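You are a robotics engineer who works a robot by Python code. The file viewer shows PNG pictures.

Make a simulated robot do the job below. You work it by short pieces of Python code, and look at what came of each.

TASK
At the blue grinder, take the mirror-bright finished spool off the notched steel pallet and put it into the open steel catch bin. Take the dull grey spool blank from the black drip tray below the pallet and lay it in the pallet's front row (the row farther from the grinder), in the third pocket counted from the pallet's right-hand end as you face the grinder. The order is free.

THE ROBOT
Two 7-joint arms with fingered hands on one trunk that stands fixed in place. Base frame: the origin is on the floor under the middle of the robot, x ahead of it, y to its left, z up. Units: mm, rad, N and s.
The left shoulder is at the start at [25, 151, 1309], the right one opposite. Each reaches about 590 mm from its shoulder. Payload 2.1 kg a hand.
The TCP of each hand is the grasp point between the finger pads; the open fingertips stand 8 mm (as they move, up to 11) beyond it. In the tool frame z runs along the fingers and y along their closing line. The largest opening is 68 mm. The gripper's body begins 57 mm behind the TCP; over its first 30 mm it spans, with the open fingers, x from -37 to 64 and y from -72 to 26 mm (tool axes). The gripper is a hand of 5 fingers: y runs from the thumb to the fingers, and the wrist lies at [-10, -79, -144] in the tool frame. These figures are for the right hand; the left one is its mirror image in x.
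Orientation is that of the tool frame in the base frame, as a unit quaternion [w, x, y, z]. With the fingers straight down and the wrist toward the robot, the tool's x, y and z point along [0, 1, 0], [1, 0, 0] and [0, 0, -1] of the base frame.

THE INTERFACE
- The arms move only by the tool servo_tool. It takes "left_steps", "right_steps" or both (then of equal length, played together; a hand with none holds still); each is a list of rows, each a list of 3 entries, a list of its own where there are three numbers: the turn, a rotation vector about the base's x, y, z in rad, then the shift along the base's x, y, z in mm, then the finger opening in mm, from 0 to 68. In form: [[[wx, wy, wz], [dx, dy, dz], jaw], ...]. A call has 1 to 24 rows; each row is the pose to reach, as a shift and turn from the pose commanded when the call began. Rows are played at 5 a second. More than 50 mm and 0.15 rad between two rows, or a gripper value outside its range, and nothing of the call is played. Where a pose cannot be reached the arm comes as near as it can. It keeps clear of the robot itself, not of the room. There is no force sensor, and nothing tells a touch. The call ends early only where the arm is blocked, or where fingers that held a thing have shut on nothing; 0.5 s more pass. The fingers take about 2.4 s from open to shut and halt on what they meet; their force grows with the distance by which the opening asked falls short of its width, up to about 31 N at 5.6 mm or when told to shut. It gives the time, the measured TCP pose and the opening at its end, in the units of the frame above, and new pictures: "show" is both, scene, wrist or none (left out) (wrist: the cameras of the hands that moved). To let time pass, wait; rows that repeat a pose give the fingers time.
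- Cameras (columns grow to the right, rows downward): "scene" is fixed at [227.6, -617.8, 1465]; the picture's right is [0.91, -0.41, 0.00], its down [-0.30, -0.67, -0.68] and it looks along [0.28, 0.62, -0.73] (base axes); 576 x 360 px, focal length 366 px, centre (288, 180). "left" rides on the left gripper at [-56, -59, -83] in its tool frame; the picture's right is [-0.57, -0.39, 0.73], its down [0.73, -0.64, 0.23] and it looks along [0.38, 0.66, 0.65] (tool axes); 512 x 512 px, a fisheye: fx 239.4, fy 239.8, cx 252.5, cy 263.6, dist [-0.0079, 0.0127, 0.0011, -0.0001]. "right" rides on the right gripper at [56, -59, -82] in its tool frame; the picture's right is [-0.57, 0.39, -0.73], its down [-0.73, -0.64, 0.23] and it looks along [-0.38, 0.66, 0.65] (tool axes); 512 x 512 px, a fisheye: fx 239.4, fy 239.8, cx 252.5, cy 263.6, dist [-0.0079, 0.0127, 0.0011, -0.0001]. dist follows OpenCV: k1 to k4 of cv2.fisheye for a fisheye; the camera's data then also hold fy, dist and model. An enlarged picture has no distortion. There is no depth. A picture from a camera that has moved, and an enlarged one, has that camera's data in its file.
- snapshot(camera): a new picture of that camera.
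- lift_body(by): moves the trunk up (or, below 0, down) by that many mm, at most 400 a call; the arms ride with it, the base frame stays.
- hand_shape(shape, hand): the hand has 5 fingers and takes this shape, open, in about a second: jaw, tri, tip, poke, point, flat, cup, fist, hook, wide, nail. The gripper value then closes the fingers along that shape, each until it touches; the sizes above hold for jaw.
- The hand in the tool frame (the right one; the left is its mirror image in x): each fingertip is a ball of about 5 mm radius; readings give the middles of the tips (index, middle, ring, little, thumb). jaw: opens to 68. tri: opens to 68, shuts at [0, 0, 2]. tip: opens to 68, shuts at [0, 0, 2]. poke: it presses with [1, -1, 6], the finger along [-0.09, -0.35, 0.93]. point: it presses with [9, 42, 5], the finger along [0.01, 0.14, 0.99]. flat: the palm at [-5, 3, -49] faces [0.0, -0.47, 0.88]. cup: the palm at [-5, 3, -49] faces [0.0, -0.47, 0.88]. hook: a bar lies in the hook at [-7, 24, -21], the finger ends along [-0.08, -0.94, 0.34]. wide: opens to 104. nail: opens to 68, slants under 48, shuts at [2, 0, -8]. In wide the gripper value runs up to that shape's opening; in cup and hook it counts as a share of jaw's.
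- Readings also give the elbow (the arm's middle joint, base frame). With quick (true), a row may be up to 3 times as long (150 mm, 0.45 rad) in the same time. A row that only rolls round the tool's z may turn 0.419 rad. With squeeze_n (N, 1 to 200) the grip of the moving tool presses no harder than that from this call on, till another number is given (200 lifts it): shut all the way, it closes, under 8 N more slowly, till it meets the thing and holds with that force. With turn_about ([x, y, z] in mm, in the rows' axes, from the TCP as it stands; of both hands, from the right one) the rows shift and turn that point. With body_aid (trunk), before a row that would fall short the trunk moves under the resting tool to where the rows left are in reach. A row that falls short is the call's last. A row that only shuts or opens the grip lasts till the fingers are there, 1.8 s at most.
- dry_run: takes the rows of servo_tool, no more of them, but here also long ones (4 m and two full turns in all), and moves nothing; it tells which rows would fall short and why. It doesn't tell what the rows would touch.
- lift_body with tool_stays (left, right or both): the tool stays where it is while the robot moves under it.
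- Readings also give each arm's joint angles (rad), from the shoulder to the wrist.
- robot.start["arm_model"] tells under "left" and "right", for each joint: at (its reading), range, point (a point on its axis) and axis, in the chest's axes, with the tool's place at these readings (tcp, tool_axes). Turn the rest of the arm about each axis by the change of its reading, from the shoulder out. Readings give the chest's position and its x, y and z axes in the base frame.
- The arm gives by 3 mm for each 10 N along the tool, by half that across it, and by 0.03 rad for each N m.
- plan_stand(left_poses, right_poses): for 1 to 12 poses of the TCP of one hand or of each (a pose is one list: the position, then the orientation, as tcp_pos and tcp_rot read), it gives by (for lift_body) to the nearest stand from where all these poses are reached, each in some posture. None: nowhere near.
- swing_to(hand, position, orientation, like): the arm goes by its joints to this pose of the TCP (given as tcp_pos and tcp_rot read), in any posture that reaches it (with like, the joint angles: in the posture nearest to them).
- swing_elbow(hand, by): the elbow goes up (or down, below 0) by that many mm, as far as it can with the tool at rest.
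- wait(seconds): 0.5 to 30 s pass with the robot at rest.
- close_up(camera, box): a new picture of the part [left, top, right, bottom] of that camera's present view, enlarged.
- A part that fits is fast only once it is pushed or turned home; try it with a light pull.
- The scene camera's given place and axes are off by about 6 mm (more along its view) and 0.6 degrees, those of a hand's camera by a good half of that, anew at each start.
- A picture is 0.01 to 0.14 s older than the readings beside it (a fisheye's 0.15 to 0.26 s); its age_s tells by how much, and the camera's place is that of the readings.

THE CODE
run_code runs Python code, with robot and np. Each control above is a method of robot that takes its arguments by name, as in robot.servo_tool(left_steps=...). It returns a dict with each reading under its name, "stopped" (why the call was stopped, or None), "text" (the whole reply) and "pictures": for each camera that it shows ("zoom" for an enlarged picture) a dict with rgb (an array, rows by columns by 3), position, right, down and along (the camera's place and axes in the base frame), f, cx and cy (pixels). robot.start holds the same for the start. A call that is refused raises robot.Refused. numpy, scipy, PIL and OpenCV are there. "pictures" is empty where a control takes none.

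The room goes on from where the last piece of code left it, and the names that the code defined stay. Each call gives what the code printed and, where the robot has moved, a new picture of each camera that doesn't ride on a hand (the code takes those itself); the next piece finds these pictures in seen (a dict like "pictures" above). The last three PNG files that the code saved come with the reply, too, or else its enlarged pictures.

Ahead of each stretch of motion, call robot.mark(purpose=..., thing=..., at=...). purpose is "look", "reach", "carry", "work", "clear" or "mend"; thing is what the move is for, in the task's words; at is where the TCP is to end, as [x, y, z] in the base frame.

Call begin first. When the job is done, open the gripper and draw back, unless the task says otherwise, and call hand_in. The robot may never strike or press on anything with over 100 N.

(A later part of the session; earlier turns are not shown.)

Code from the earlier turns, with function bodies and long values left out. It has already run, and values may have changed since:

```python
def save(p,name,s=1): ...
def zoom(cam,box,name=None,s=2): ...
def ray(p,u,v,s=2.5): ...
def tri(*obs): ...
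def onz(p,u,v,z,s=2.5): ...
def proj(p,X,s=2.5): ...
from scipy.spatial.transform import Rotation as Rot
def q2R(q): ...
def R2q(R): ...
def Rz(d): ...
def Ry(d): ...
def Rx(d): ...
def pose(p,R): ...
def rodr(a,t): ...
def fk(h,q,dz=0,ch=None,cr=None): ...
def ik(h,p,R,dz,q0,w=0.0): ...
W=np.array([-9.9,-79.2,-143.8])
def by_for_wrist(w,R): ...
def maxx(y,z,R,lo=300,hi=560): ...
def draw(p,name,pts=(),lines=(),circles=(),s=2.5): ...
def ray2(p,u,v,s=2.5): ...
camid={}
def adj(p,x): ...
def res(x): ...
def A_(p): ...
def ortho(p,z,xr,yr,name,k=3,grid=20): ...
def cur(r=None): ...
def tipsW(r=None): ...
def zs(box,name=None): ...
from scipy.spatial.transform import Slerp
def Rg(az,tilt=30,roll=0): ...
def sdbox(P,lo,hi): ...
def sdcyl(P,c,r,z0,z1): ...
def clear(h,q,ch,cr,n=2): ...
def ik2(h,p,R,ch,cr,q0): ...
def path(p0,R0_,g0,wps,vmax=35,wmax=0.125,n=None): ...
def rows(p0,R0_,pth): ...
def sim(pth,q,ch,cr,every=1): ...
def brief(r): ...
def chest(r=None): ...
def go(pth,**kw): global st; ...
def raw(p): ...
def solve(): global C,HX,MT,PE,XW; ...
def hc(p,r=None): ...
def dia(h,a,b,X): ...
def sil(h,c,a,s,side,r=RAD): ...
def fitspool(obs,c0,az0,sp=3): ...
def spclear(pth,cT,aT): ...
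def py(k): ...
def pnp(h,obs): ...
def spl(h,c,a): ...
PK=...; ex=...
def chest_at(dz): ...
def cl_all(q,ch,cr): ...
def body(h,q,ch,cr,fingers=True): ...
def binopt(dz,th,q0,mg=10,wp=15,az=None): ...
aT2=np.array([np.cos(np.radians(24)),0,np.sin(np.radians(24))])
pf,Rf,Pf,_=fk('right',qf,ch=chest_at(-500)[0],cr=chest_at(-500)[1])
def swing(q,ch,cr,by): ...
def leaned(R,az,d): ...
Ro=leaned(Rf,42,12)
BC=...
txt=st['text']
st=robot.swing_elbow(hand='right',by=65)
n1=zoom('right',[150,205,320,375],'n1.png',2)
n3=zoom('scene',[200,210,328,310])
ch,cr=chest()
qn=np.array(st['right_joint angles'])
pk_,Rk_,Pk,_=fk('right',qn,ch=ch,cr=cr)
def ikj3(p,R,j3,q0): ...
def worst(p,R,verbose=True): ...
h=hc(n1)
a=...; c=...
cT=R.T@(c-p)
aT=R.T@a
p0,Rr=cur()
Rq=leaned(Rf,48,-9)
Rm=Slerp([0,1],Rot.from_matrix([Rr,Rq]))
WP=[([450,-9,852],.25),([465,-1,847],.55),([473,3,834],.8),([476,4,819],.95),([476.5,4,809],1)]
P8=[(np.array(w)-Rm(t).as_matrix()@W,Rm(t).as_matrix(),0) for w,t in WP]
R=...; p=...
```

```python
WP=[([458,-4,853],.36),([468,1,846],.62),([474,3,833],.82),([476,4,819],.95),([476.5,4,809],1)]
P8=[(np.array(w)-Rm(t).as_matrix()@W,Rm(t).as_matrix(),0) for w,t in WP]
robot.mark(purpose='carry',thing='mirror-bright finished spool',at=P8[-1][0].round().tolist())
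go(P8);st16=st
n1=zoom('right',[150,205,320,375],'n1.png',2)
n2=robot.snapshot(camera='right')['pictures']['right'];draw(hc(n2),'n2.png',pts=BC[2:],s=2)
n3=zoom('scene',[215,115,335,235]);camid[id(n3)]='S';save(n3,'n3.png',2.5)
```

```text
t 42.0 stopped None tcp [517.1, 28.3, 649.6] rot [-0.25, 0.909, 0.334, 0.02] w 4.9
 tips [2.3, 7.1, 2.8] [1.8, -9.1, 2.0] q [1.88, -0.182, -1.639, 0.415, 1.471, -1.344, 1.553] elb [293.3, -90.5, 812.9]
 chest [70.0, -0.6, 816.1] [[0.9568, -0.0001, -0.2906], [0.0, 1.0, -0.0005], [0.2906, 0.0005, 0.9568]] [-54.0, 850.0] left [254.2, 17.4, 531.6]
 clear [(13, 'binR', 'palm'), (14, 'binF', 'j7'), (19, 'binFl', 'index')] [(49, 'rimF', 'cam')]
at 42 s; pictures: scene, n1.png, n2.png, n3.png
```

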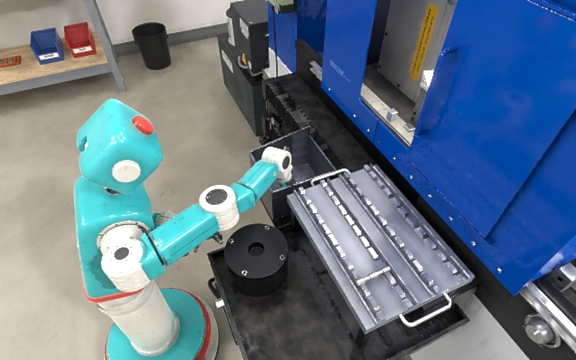

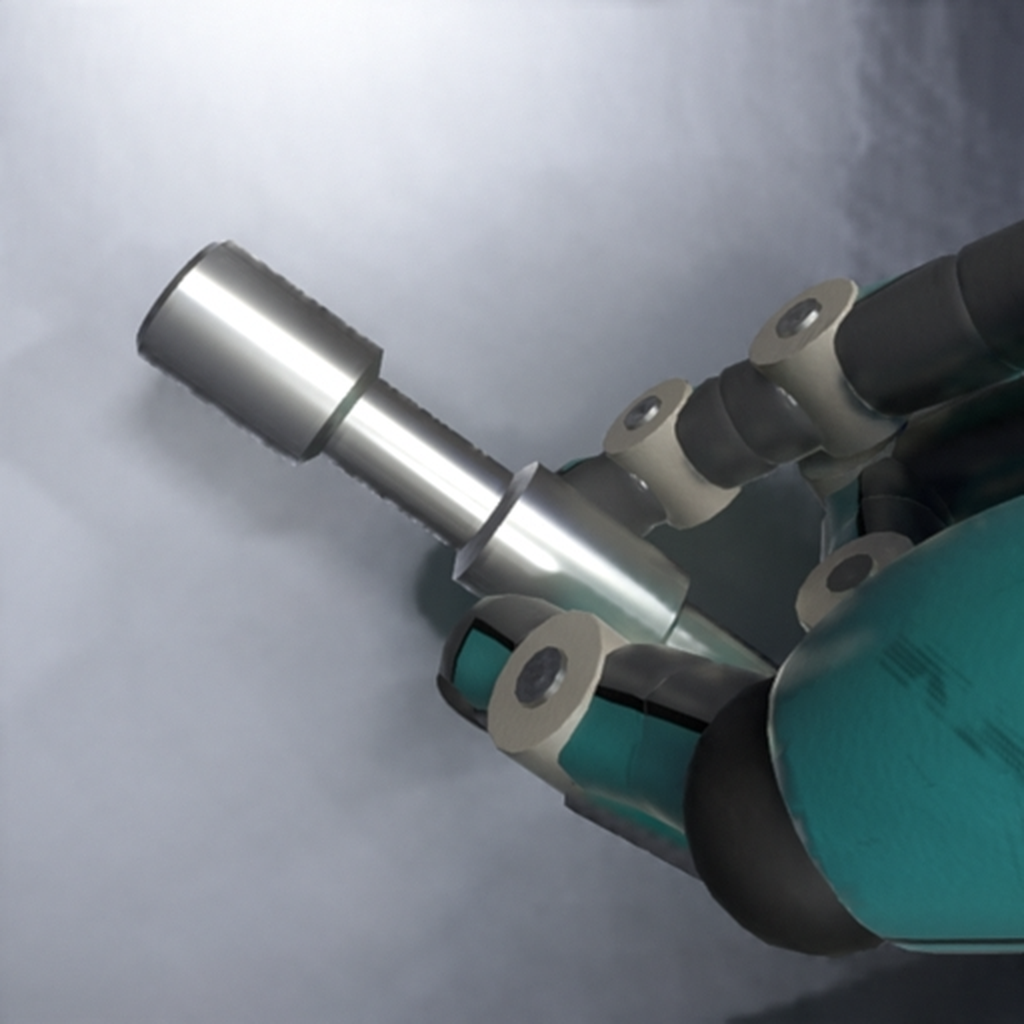

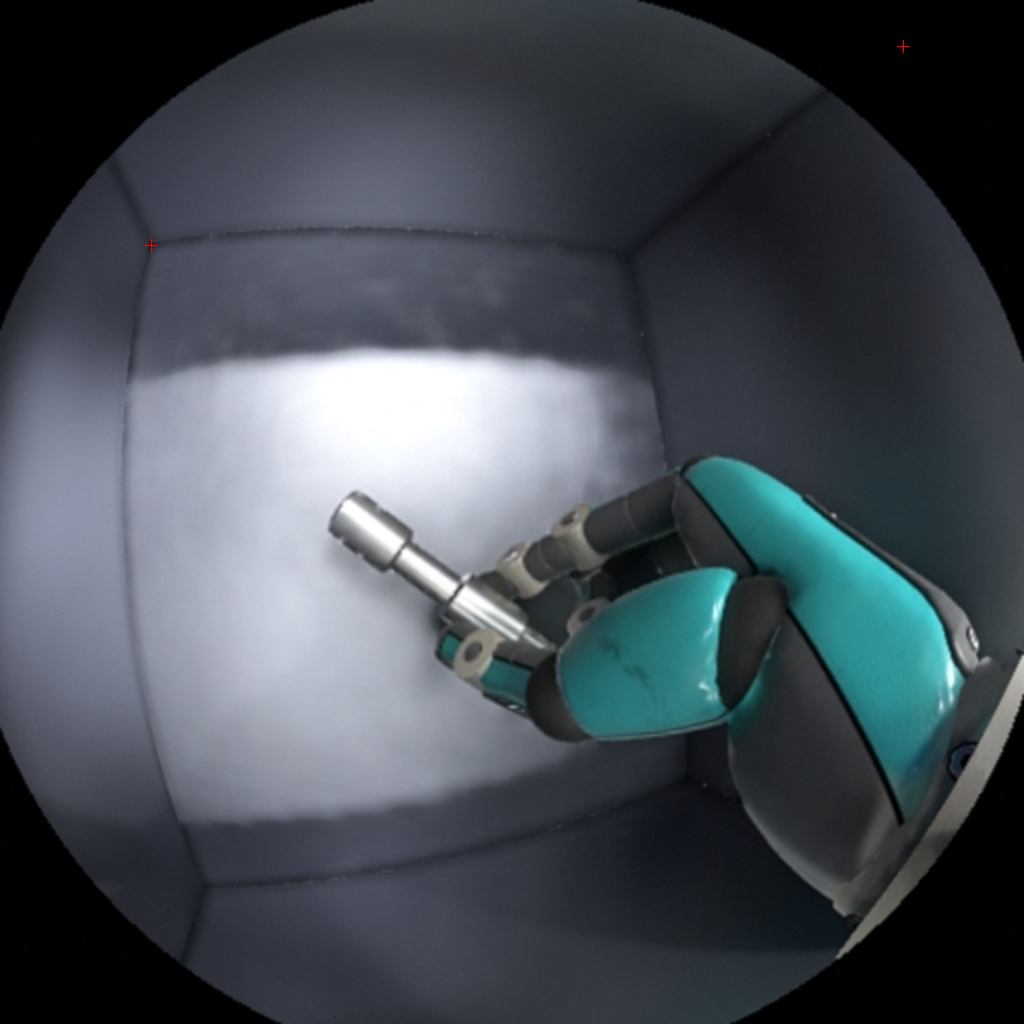

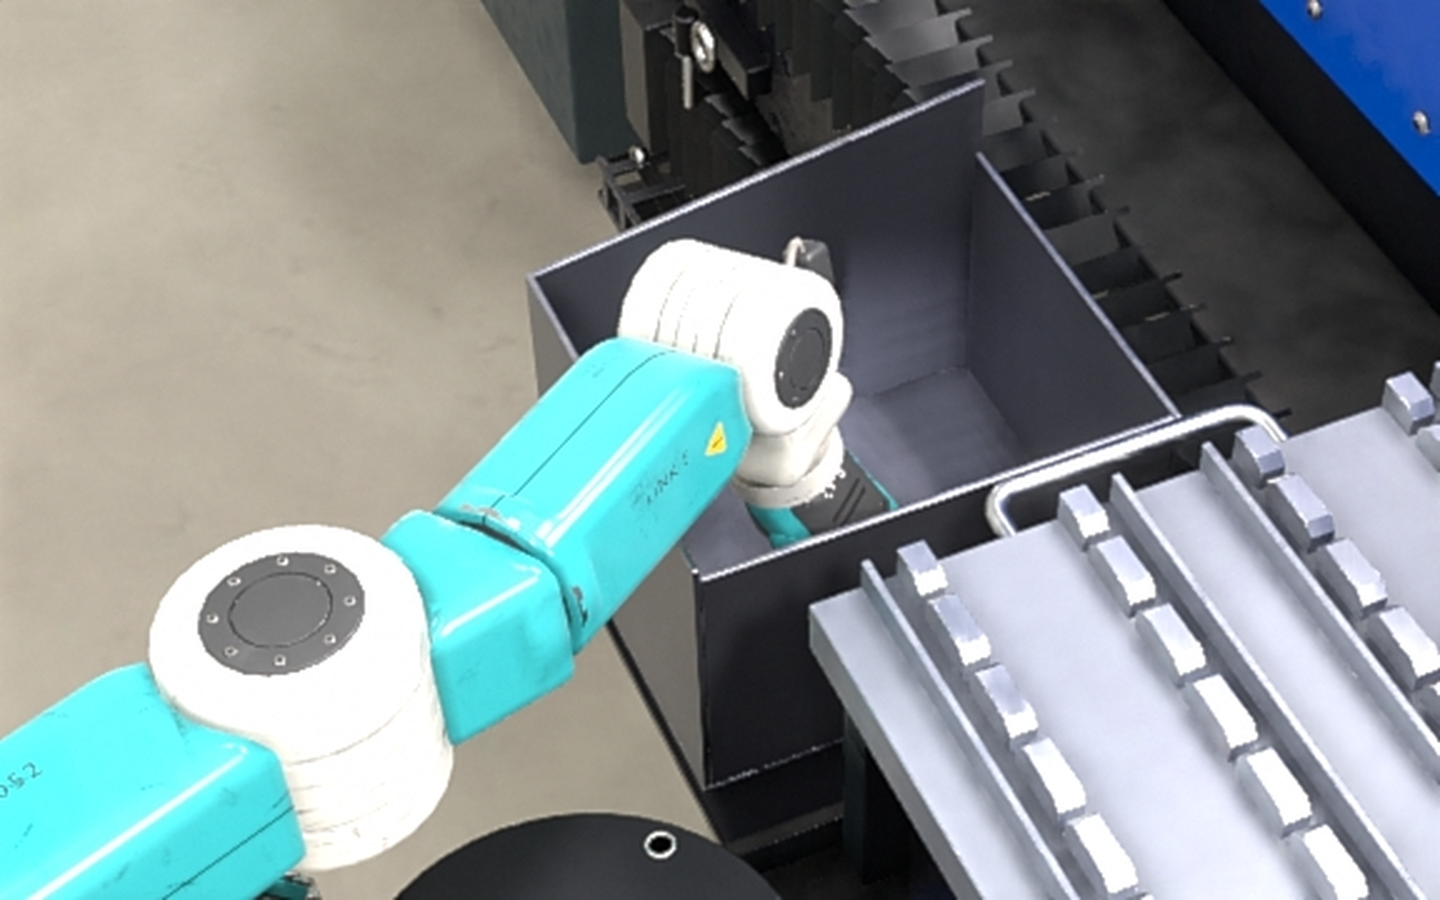

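```python
p0,Rr=cur()
robot.mark(purpose='clear',thing='mirror-bright finished spool',at=p0.round().tolist())
go([(p0,Rr,21)]);st17=st
n2=robot.snapshot(camera='right')['pictures']['right'];save(n2,'n2.png',2)
p0,Rr=cur();ch,cr=chest();qn=np.array(st['right_joint angles']);print(p0+Rr@W)
Rm=Slerp([0,1],Rot.from_matrix([Rr,Ro]))
WP=[([474,3,832],.1),([462,-2,875],.55),([440,-14,930],.9),([405,-40,985],1),([335,-95,1020],1)]
P9=path(p0,Rr,21,[(np.array(w)-Rm(t).as_matrix()@W,Rm(t).as_matrix(),g) for (w,t),g in zip(WP,(21,26,40,55,68))],vmax=26,wmax=.1)
for p,R,g in P9: worst(p,R)
print(robot.dry_run(right_steps=rows(p0,Rr,P9))['text'])
```

```text
t 43.5 stopped None tcp [517.4, 27.6, 649.6] rot [-0.25, 0.909, 0.334, 0.02] w 21.1
 tips [-0.8, 15.8, 3.1] [0.2, -15.5, 1.9] q [1.878, -0.183, -1.639, 0.408, 1.471, -1.34, 1.548] elb [291.9, -85.3, 815.4]
 chest [69.9, -0.6, 816.1] [[0.9569, -0.0001, -0.2905], [0.0, 1.0, -0.0005], [0.2905, 0.0005, 0.9569]] [-54.0, 850.0] left [254.2, 17.4, 531.6]
 clear [(13, 'binR', 'palm'), (14, 'binF', 'j7'), (19, 'binFl', 'index')] [(49, 'rimF', 'cam')]
[479.6   6.1 808.2]
[516.3  27.9 661.7] wr [477.    4.8 819.7] el 0.50 e0.0 [(-1.6, 42, (13, 'R', 'palm')), (-1.25, 24, (13, 'R', 'palm')), (-0.9, 16, (13, 'R', 'palm')), (-0.55, 19, (13, 'R', 'palm')), (-0.25, 20, (13, 'R', 'palm'))]
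[516.5  30.1 685.3] wr [471.8   1.9 841. ] el 0.64 e0.0 [(-1.6, 53, (14, 'R', 'palm')), (-1.25, 31, (14, 'R', 'palm')), (-0.9, 15, (14, 'R', 'palm')), (-0.55, 19, (14, 'R', 'palm')), (-0.25, 19, (14, 'R', 'palm'))]
[520.1  37.3 708.4] wr [466.7   0.6 859.6] el 0.72 e0.0 [(-1.6, 62, (19, 'R', 'palm')), (-1.25, 40, (19, 'R', 'palm')), (-0.9, 20, (19, 'R', 'palm')), (-0.55, 21, (19, 'R', 'palm')), (-0.25, 21, (19, 'R', 'palm'))]
[521.9  41.2 731.7] wr [461.   -2.8 878.1] el 0.79 e0.0 [(-1.6, 72, (22, 'R', 'palm')), (-1.25, 48, (22, 'R', 'palm')), (-0.9, 26, (22, 'R', 'palm')), (-0.55, 21, (22, 'R', 'palm')), (-0.25, 22, (22, 'R', 'palm'))]
[519.9  41.5 756. ] wr [453.2  -8.1 897.9] el 0.88 e0.0 [(-1.6, 82, (30, 'R', 'curl')), (-1.25, 58, (30, 'R', 'curl')), (-0.9, 33, (30, 'R', 'curl')), (-0.55, 21, (30, 'R', 'curl')), (-0.25, 24, (30, 'R', 'curl'))]
[515.9  41.8 780.1] wr [444.6 -12.4 918. ] el 0.94 e0.0 [(-1.6, 90, (40, 'R', 'curl')), (-1.25, 68, (40, 'R', 'curl')), (-0.9, 41, (40, 'R', 'curl')), (-0.55, 26, (40, 'R', 'curl')), (-0.25, 28, (40, 'R', 'curl'))]
[510.5  41.1 802.5] wr [436.8 -15.4 938.2] el 0.97 e0.0 [(-1.6, 99, (55, 'R', 'curl')), (-1.25, 79, (55, 'R', 'curl')), (-0.9, 52, (55, 'R', 'curl')), (-0.55, 35, (55, 'R', 'curl')), (-0.25, 37, (55, 'R', 'curl'))]
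[500.9  34.6 824.9] wr [425.5 -23.5 959.1] el 1.03 e0.0 [(-1.6, 108, (71, 'R', 'curl')), (-1.25, 88, (71, 'R', 'curl')), (-0.9, 62, (71, 'R', 'curl')), (-0.55, 43, (71, 'R', 'curl')), (-0.25, 43, (71, 'R', 'curl'))]
[488.4  24.5 844.4] wr [412.  -34.6 977.6] el 1.12 e0.0 [(-1.6, 116, (86, 'R', 'curl')), (-1.25, 95, (86, 'R', 'curl')), (-0.9, 71, (86, 'R', 'curl')), (-0.55, 49, (86, 'R', 'curl')), (-0.25, 47, (86, 'R', 'curl'))]
[474.9  14.2 858. ] wr [398.3 -45.  991. ] el 1.21 e0.0 [(-1.6, 122, (97, 'R', 'curl')), (-1.25, 101, (97, 'R', 'curl')), (-0.9, 77, (97, 'R', 'curl')), (-0.55, 53, (97, 'R', 'curl')), (-0.25, 48, (97, 'R', 'curl'))]
[459.4   2.3 869.4] wr [ 382.9  -56.9 1002.4] el 1.31 e0.0 [(-1.6, 128, (107, 'F', 'curl')), (-1.25, 108, (107, 'F', 'curl')), (-0.9, 82, (107, 'F', 'curl')), (-0.55, 57, (107, 'F', 'curl')), (-0.25, 48, (107, 'F', 'curl'))]
[441.7 -11.6 878.9] wr [ 365.2  -70.8 1011.9] el 1.42 e0.0 [(-1.6, 134, (118, 'F', 'curl')), (-1.25, 114, (118, 'F', 'curl')), (-0.9, 87, (118, 'F', 'curl')), (-0.55, 59, (118, 'F', 'curl')), (-0.25, 48, (118, 'F', 'curl'))]
[422.  -27.3 885.3] wr [ 345.5  -86.5 1018.3] el 1.54 e0.0 [(-1.6, 140, (129, 'F', 'curl')), (-1.25, 120, (129, 'F', 'curl')), (-0.9, 91, (129, 'F', 'curl')), (-0.55, 61, (129, 'F', 'curl')), (-0.25, 48, (126, 'R', 'elbow'))]
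[411.5 -35.8 887. ] wr [ 335.  -95. 1020.] el 1.60 e0.0 [(-1.6, 142, (133, 'R', 'index')), (-1.25, 123, (133, 'R', 'index')), (-0.9, 93, (133, 'R', 'index')), (-0.55, 62, (133, 'R', 'index')), (-0.25, 47, (129, 'R', 'elbow'))]
every row is in reach
right fingertips at the last pose, as now bent (base frame): [[421.0, -43.0, 878.0], [401.0, -59.0, 907.0], [392.0, -67.0, 907.0], [386.0, -73.0, 906.0], [398.0, -26.0, 892.0]]
at 44 s; pictures: scene, n2.png
```

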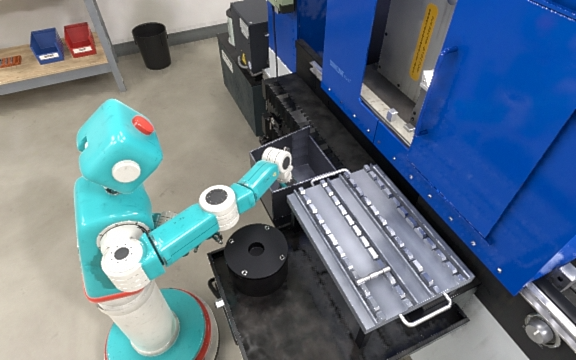

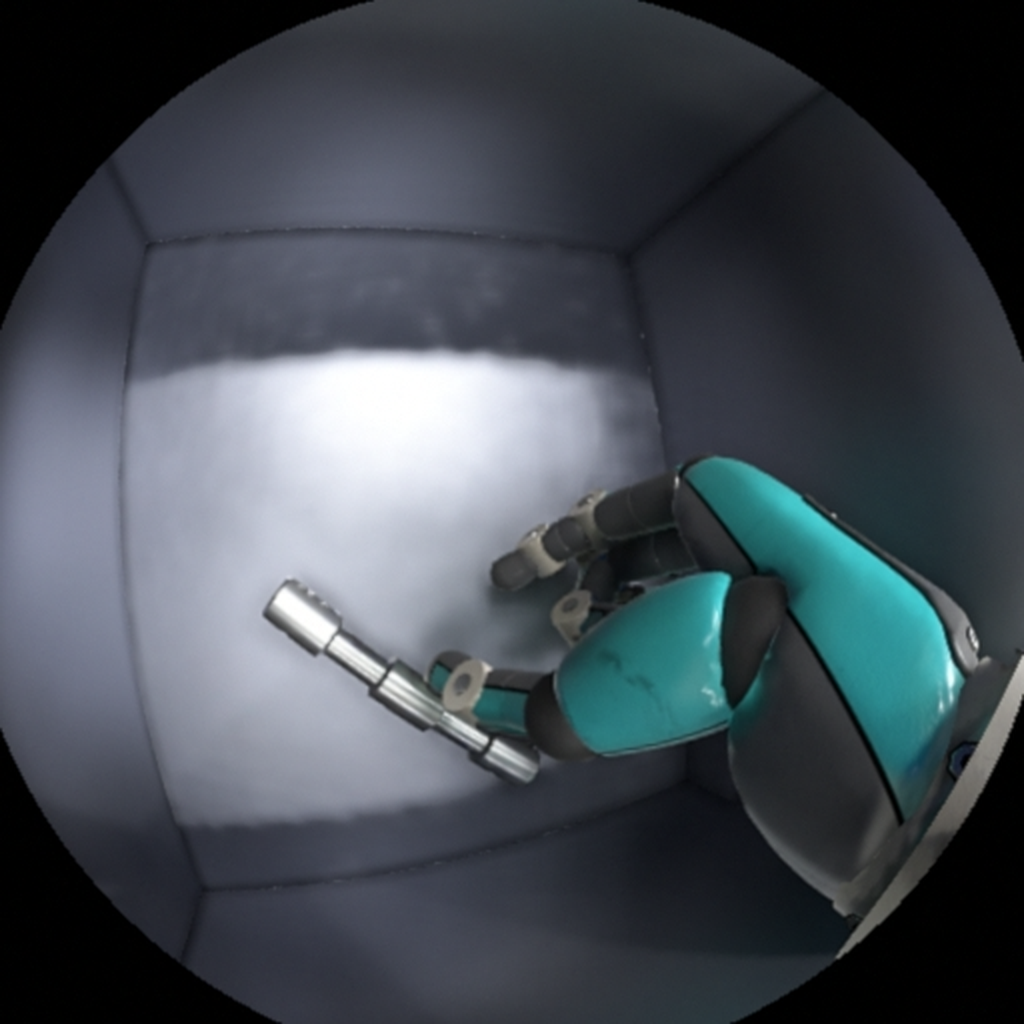

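```python
robot.mark(purpose='clear',thing='mirror-bright finished spool',at=P9[-1][0].round().tolist())
go(P9)
n2=robot.snapshot(camera='right')['pictures']['right'];draw(hc(n2),'n2.png',pts=BC,s=2)
j3=zoom('scene',[330,255,426,325]);camid[id(j3)]='S';draw(A_(j3),'j3.png',lines=spl(A_(j3),PK,ex))
n3=zoom('scene',[195,110,490,350],'n3.png',2.5)
```

```text
t 47.5 stopped None tcp [408.3, -36.1, 886.7] rot [-0.317, 0.861, 0.354, 0.18] w 64.6
 tips [0.3, 37.1, 2.2] [-0.1, -38.3, 1.4] q [2.435, 0.583, -1.37, 1.606, 1.71, -1.607, 2.082] elb [244.1, -251.1, 919.4]
 chest [68.7, -1.0, 814.0] [[0.957, 0.0001, -0.29], [0.0, 1.0, 0.0005], [0.29, -0.0005, 0.957]] [-54.0, 850.0] left [253.9, 18.4, 532.8]
 clear [(128, 'comb1', 'index'), (130, 'drum', 'upper'), (132, 'pallet', 'index')] [(49, 'rimF', 'cam')]
at 47 s; pictures: scene, n2.png, j3.png, n3.png
```

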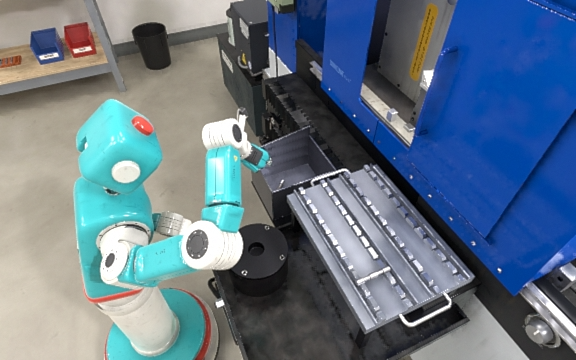

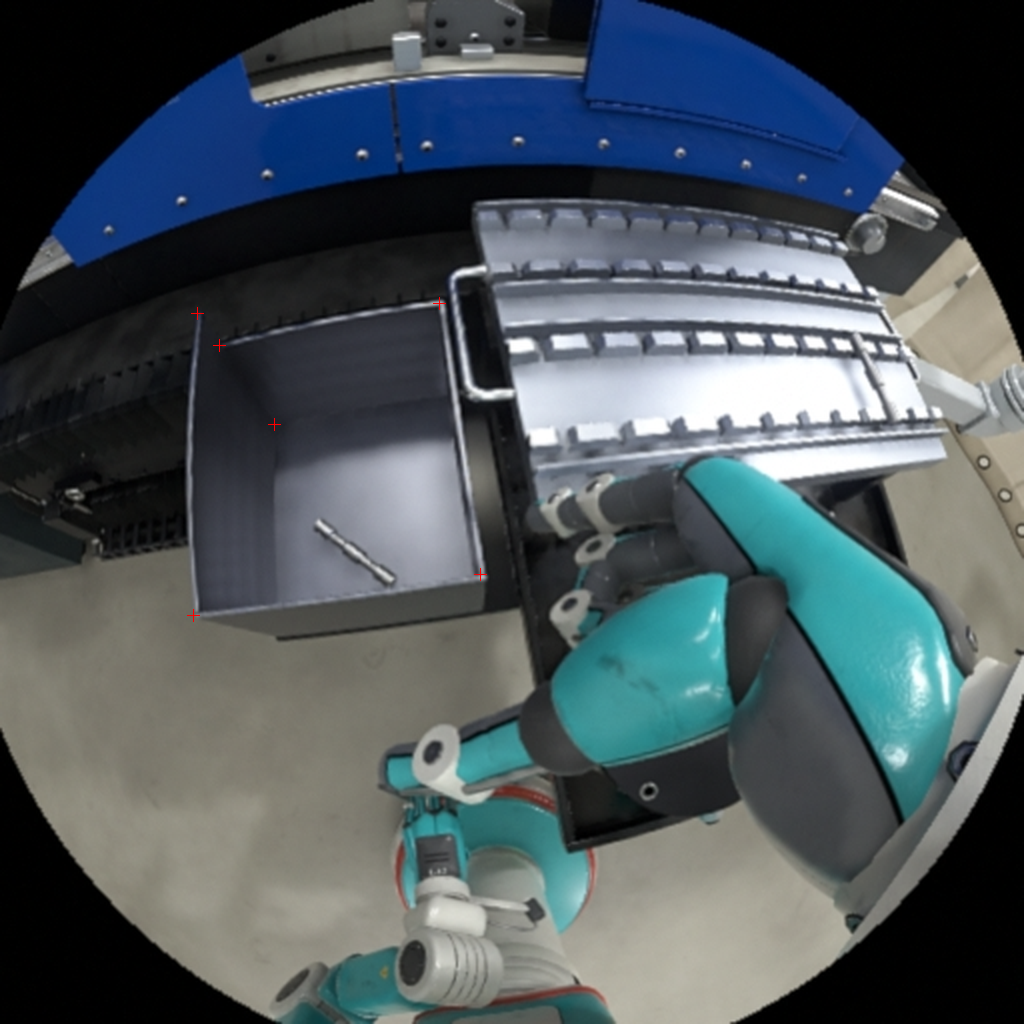

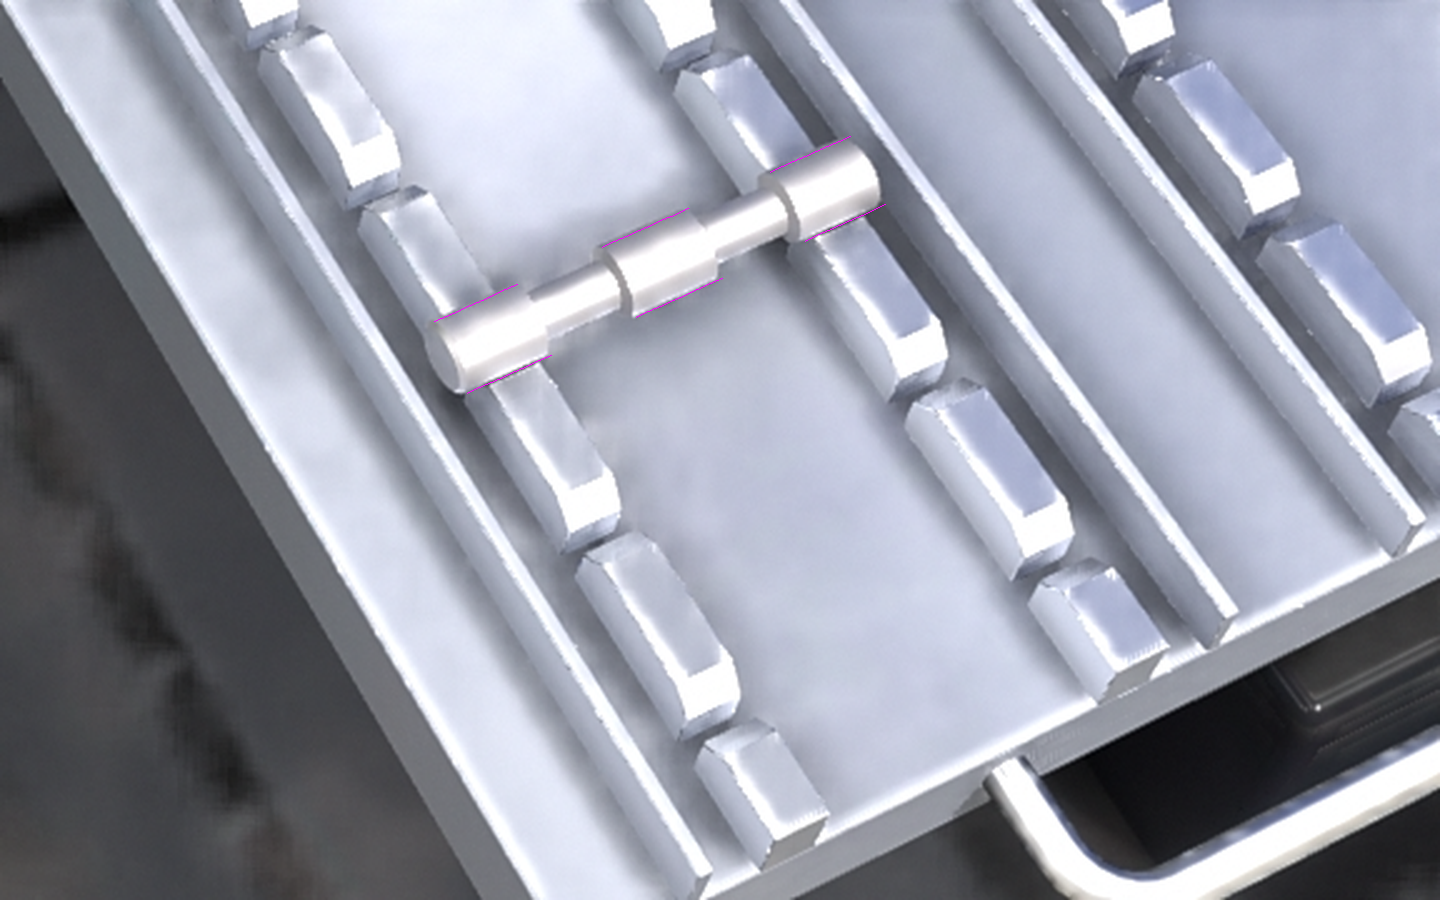

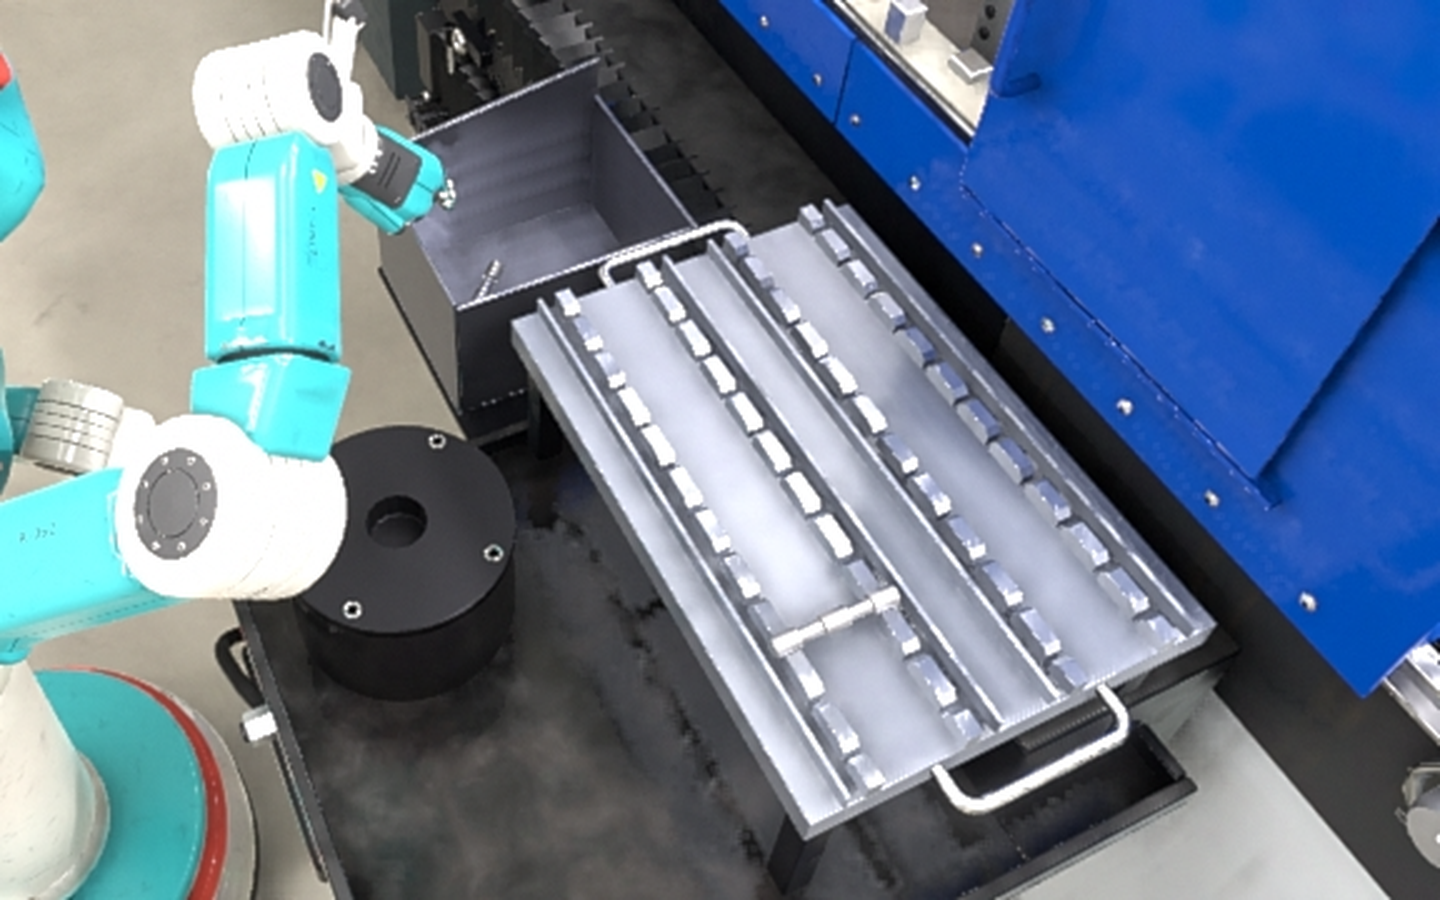

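Request:
hand_in()

```text
Handed in.
```

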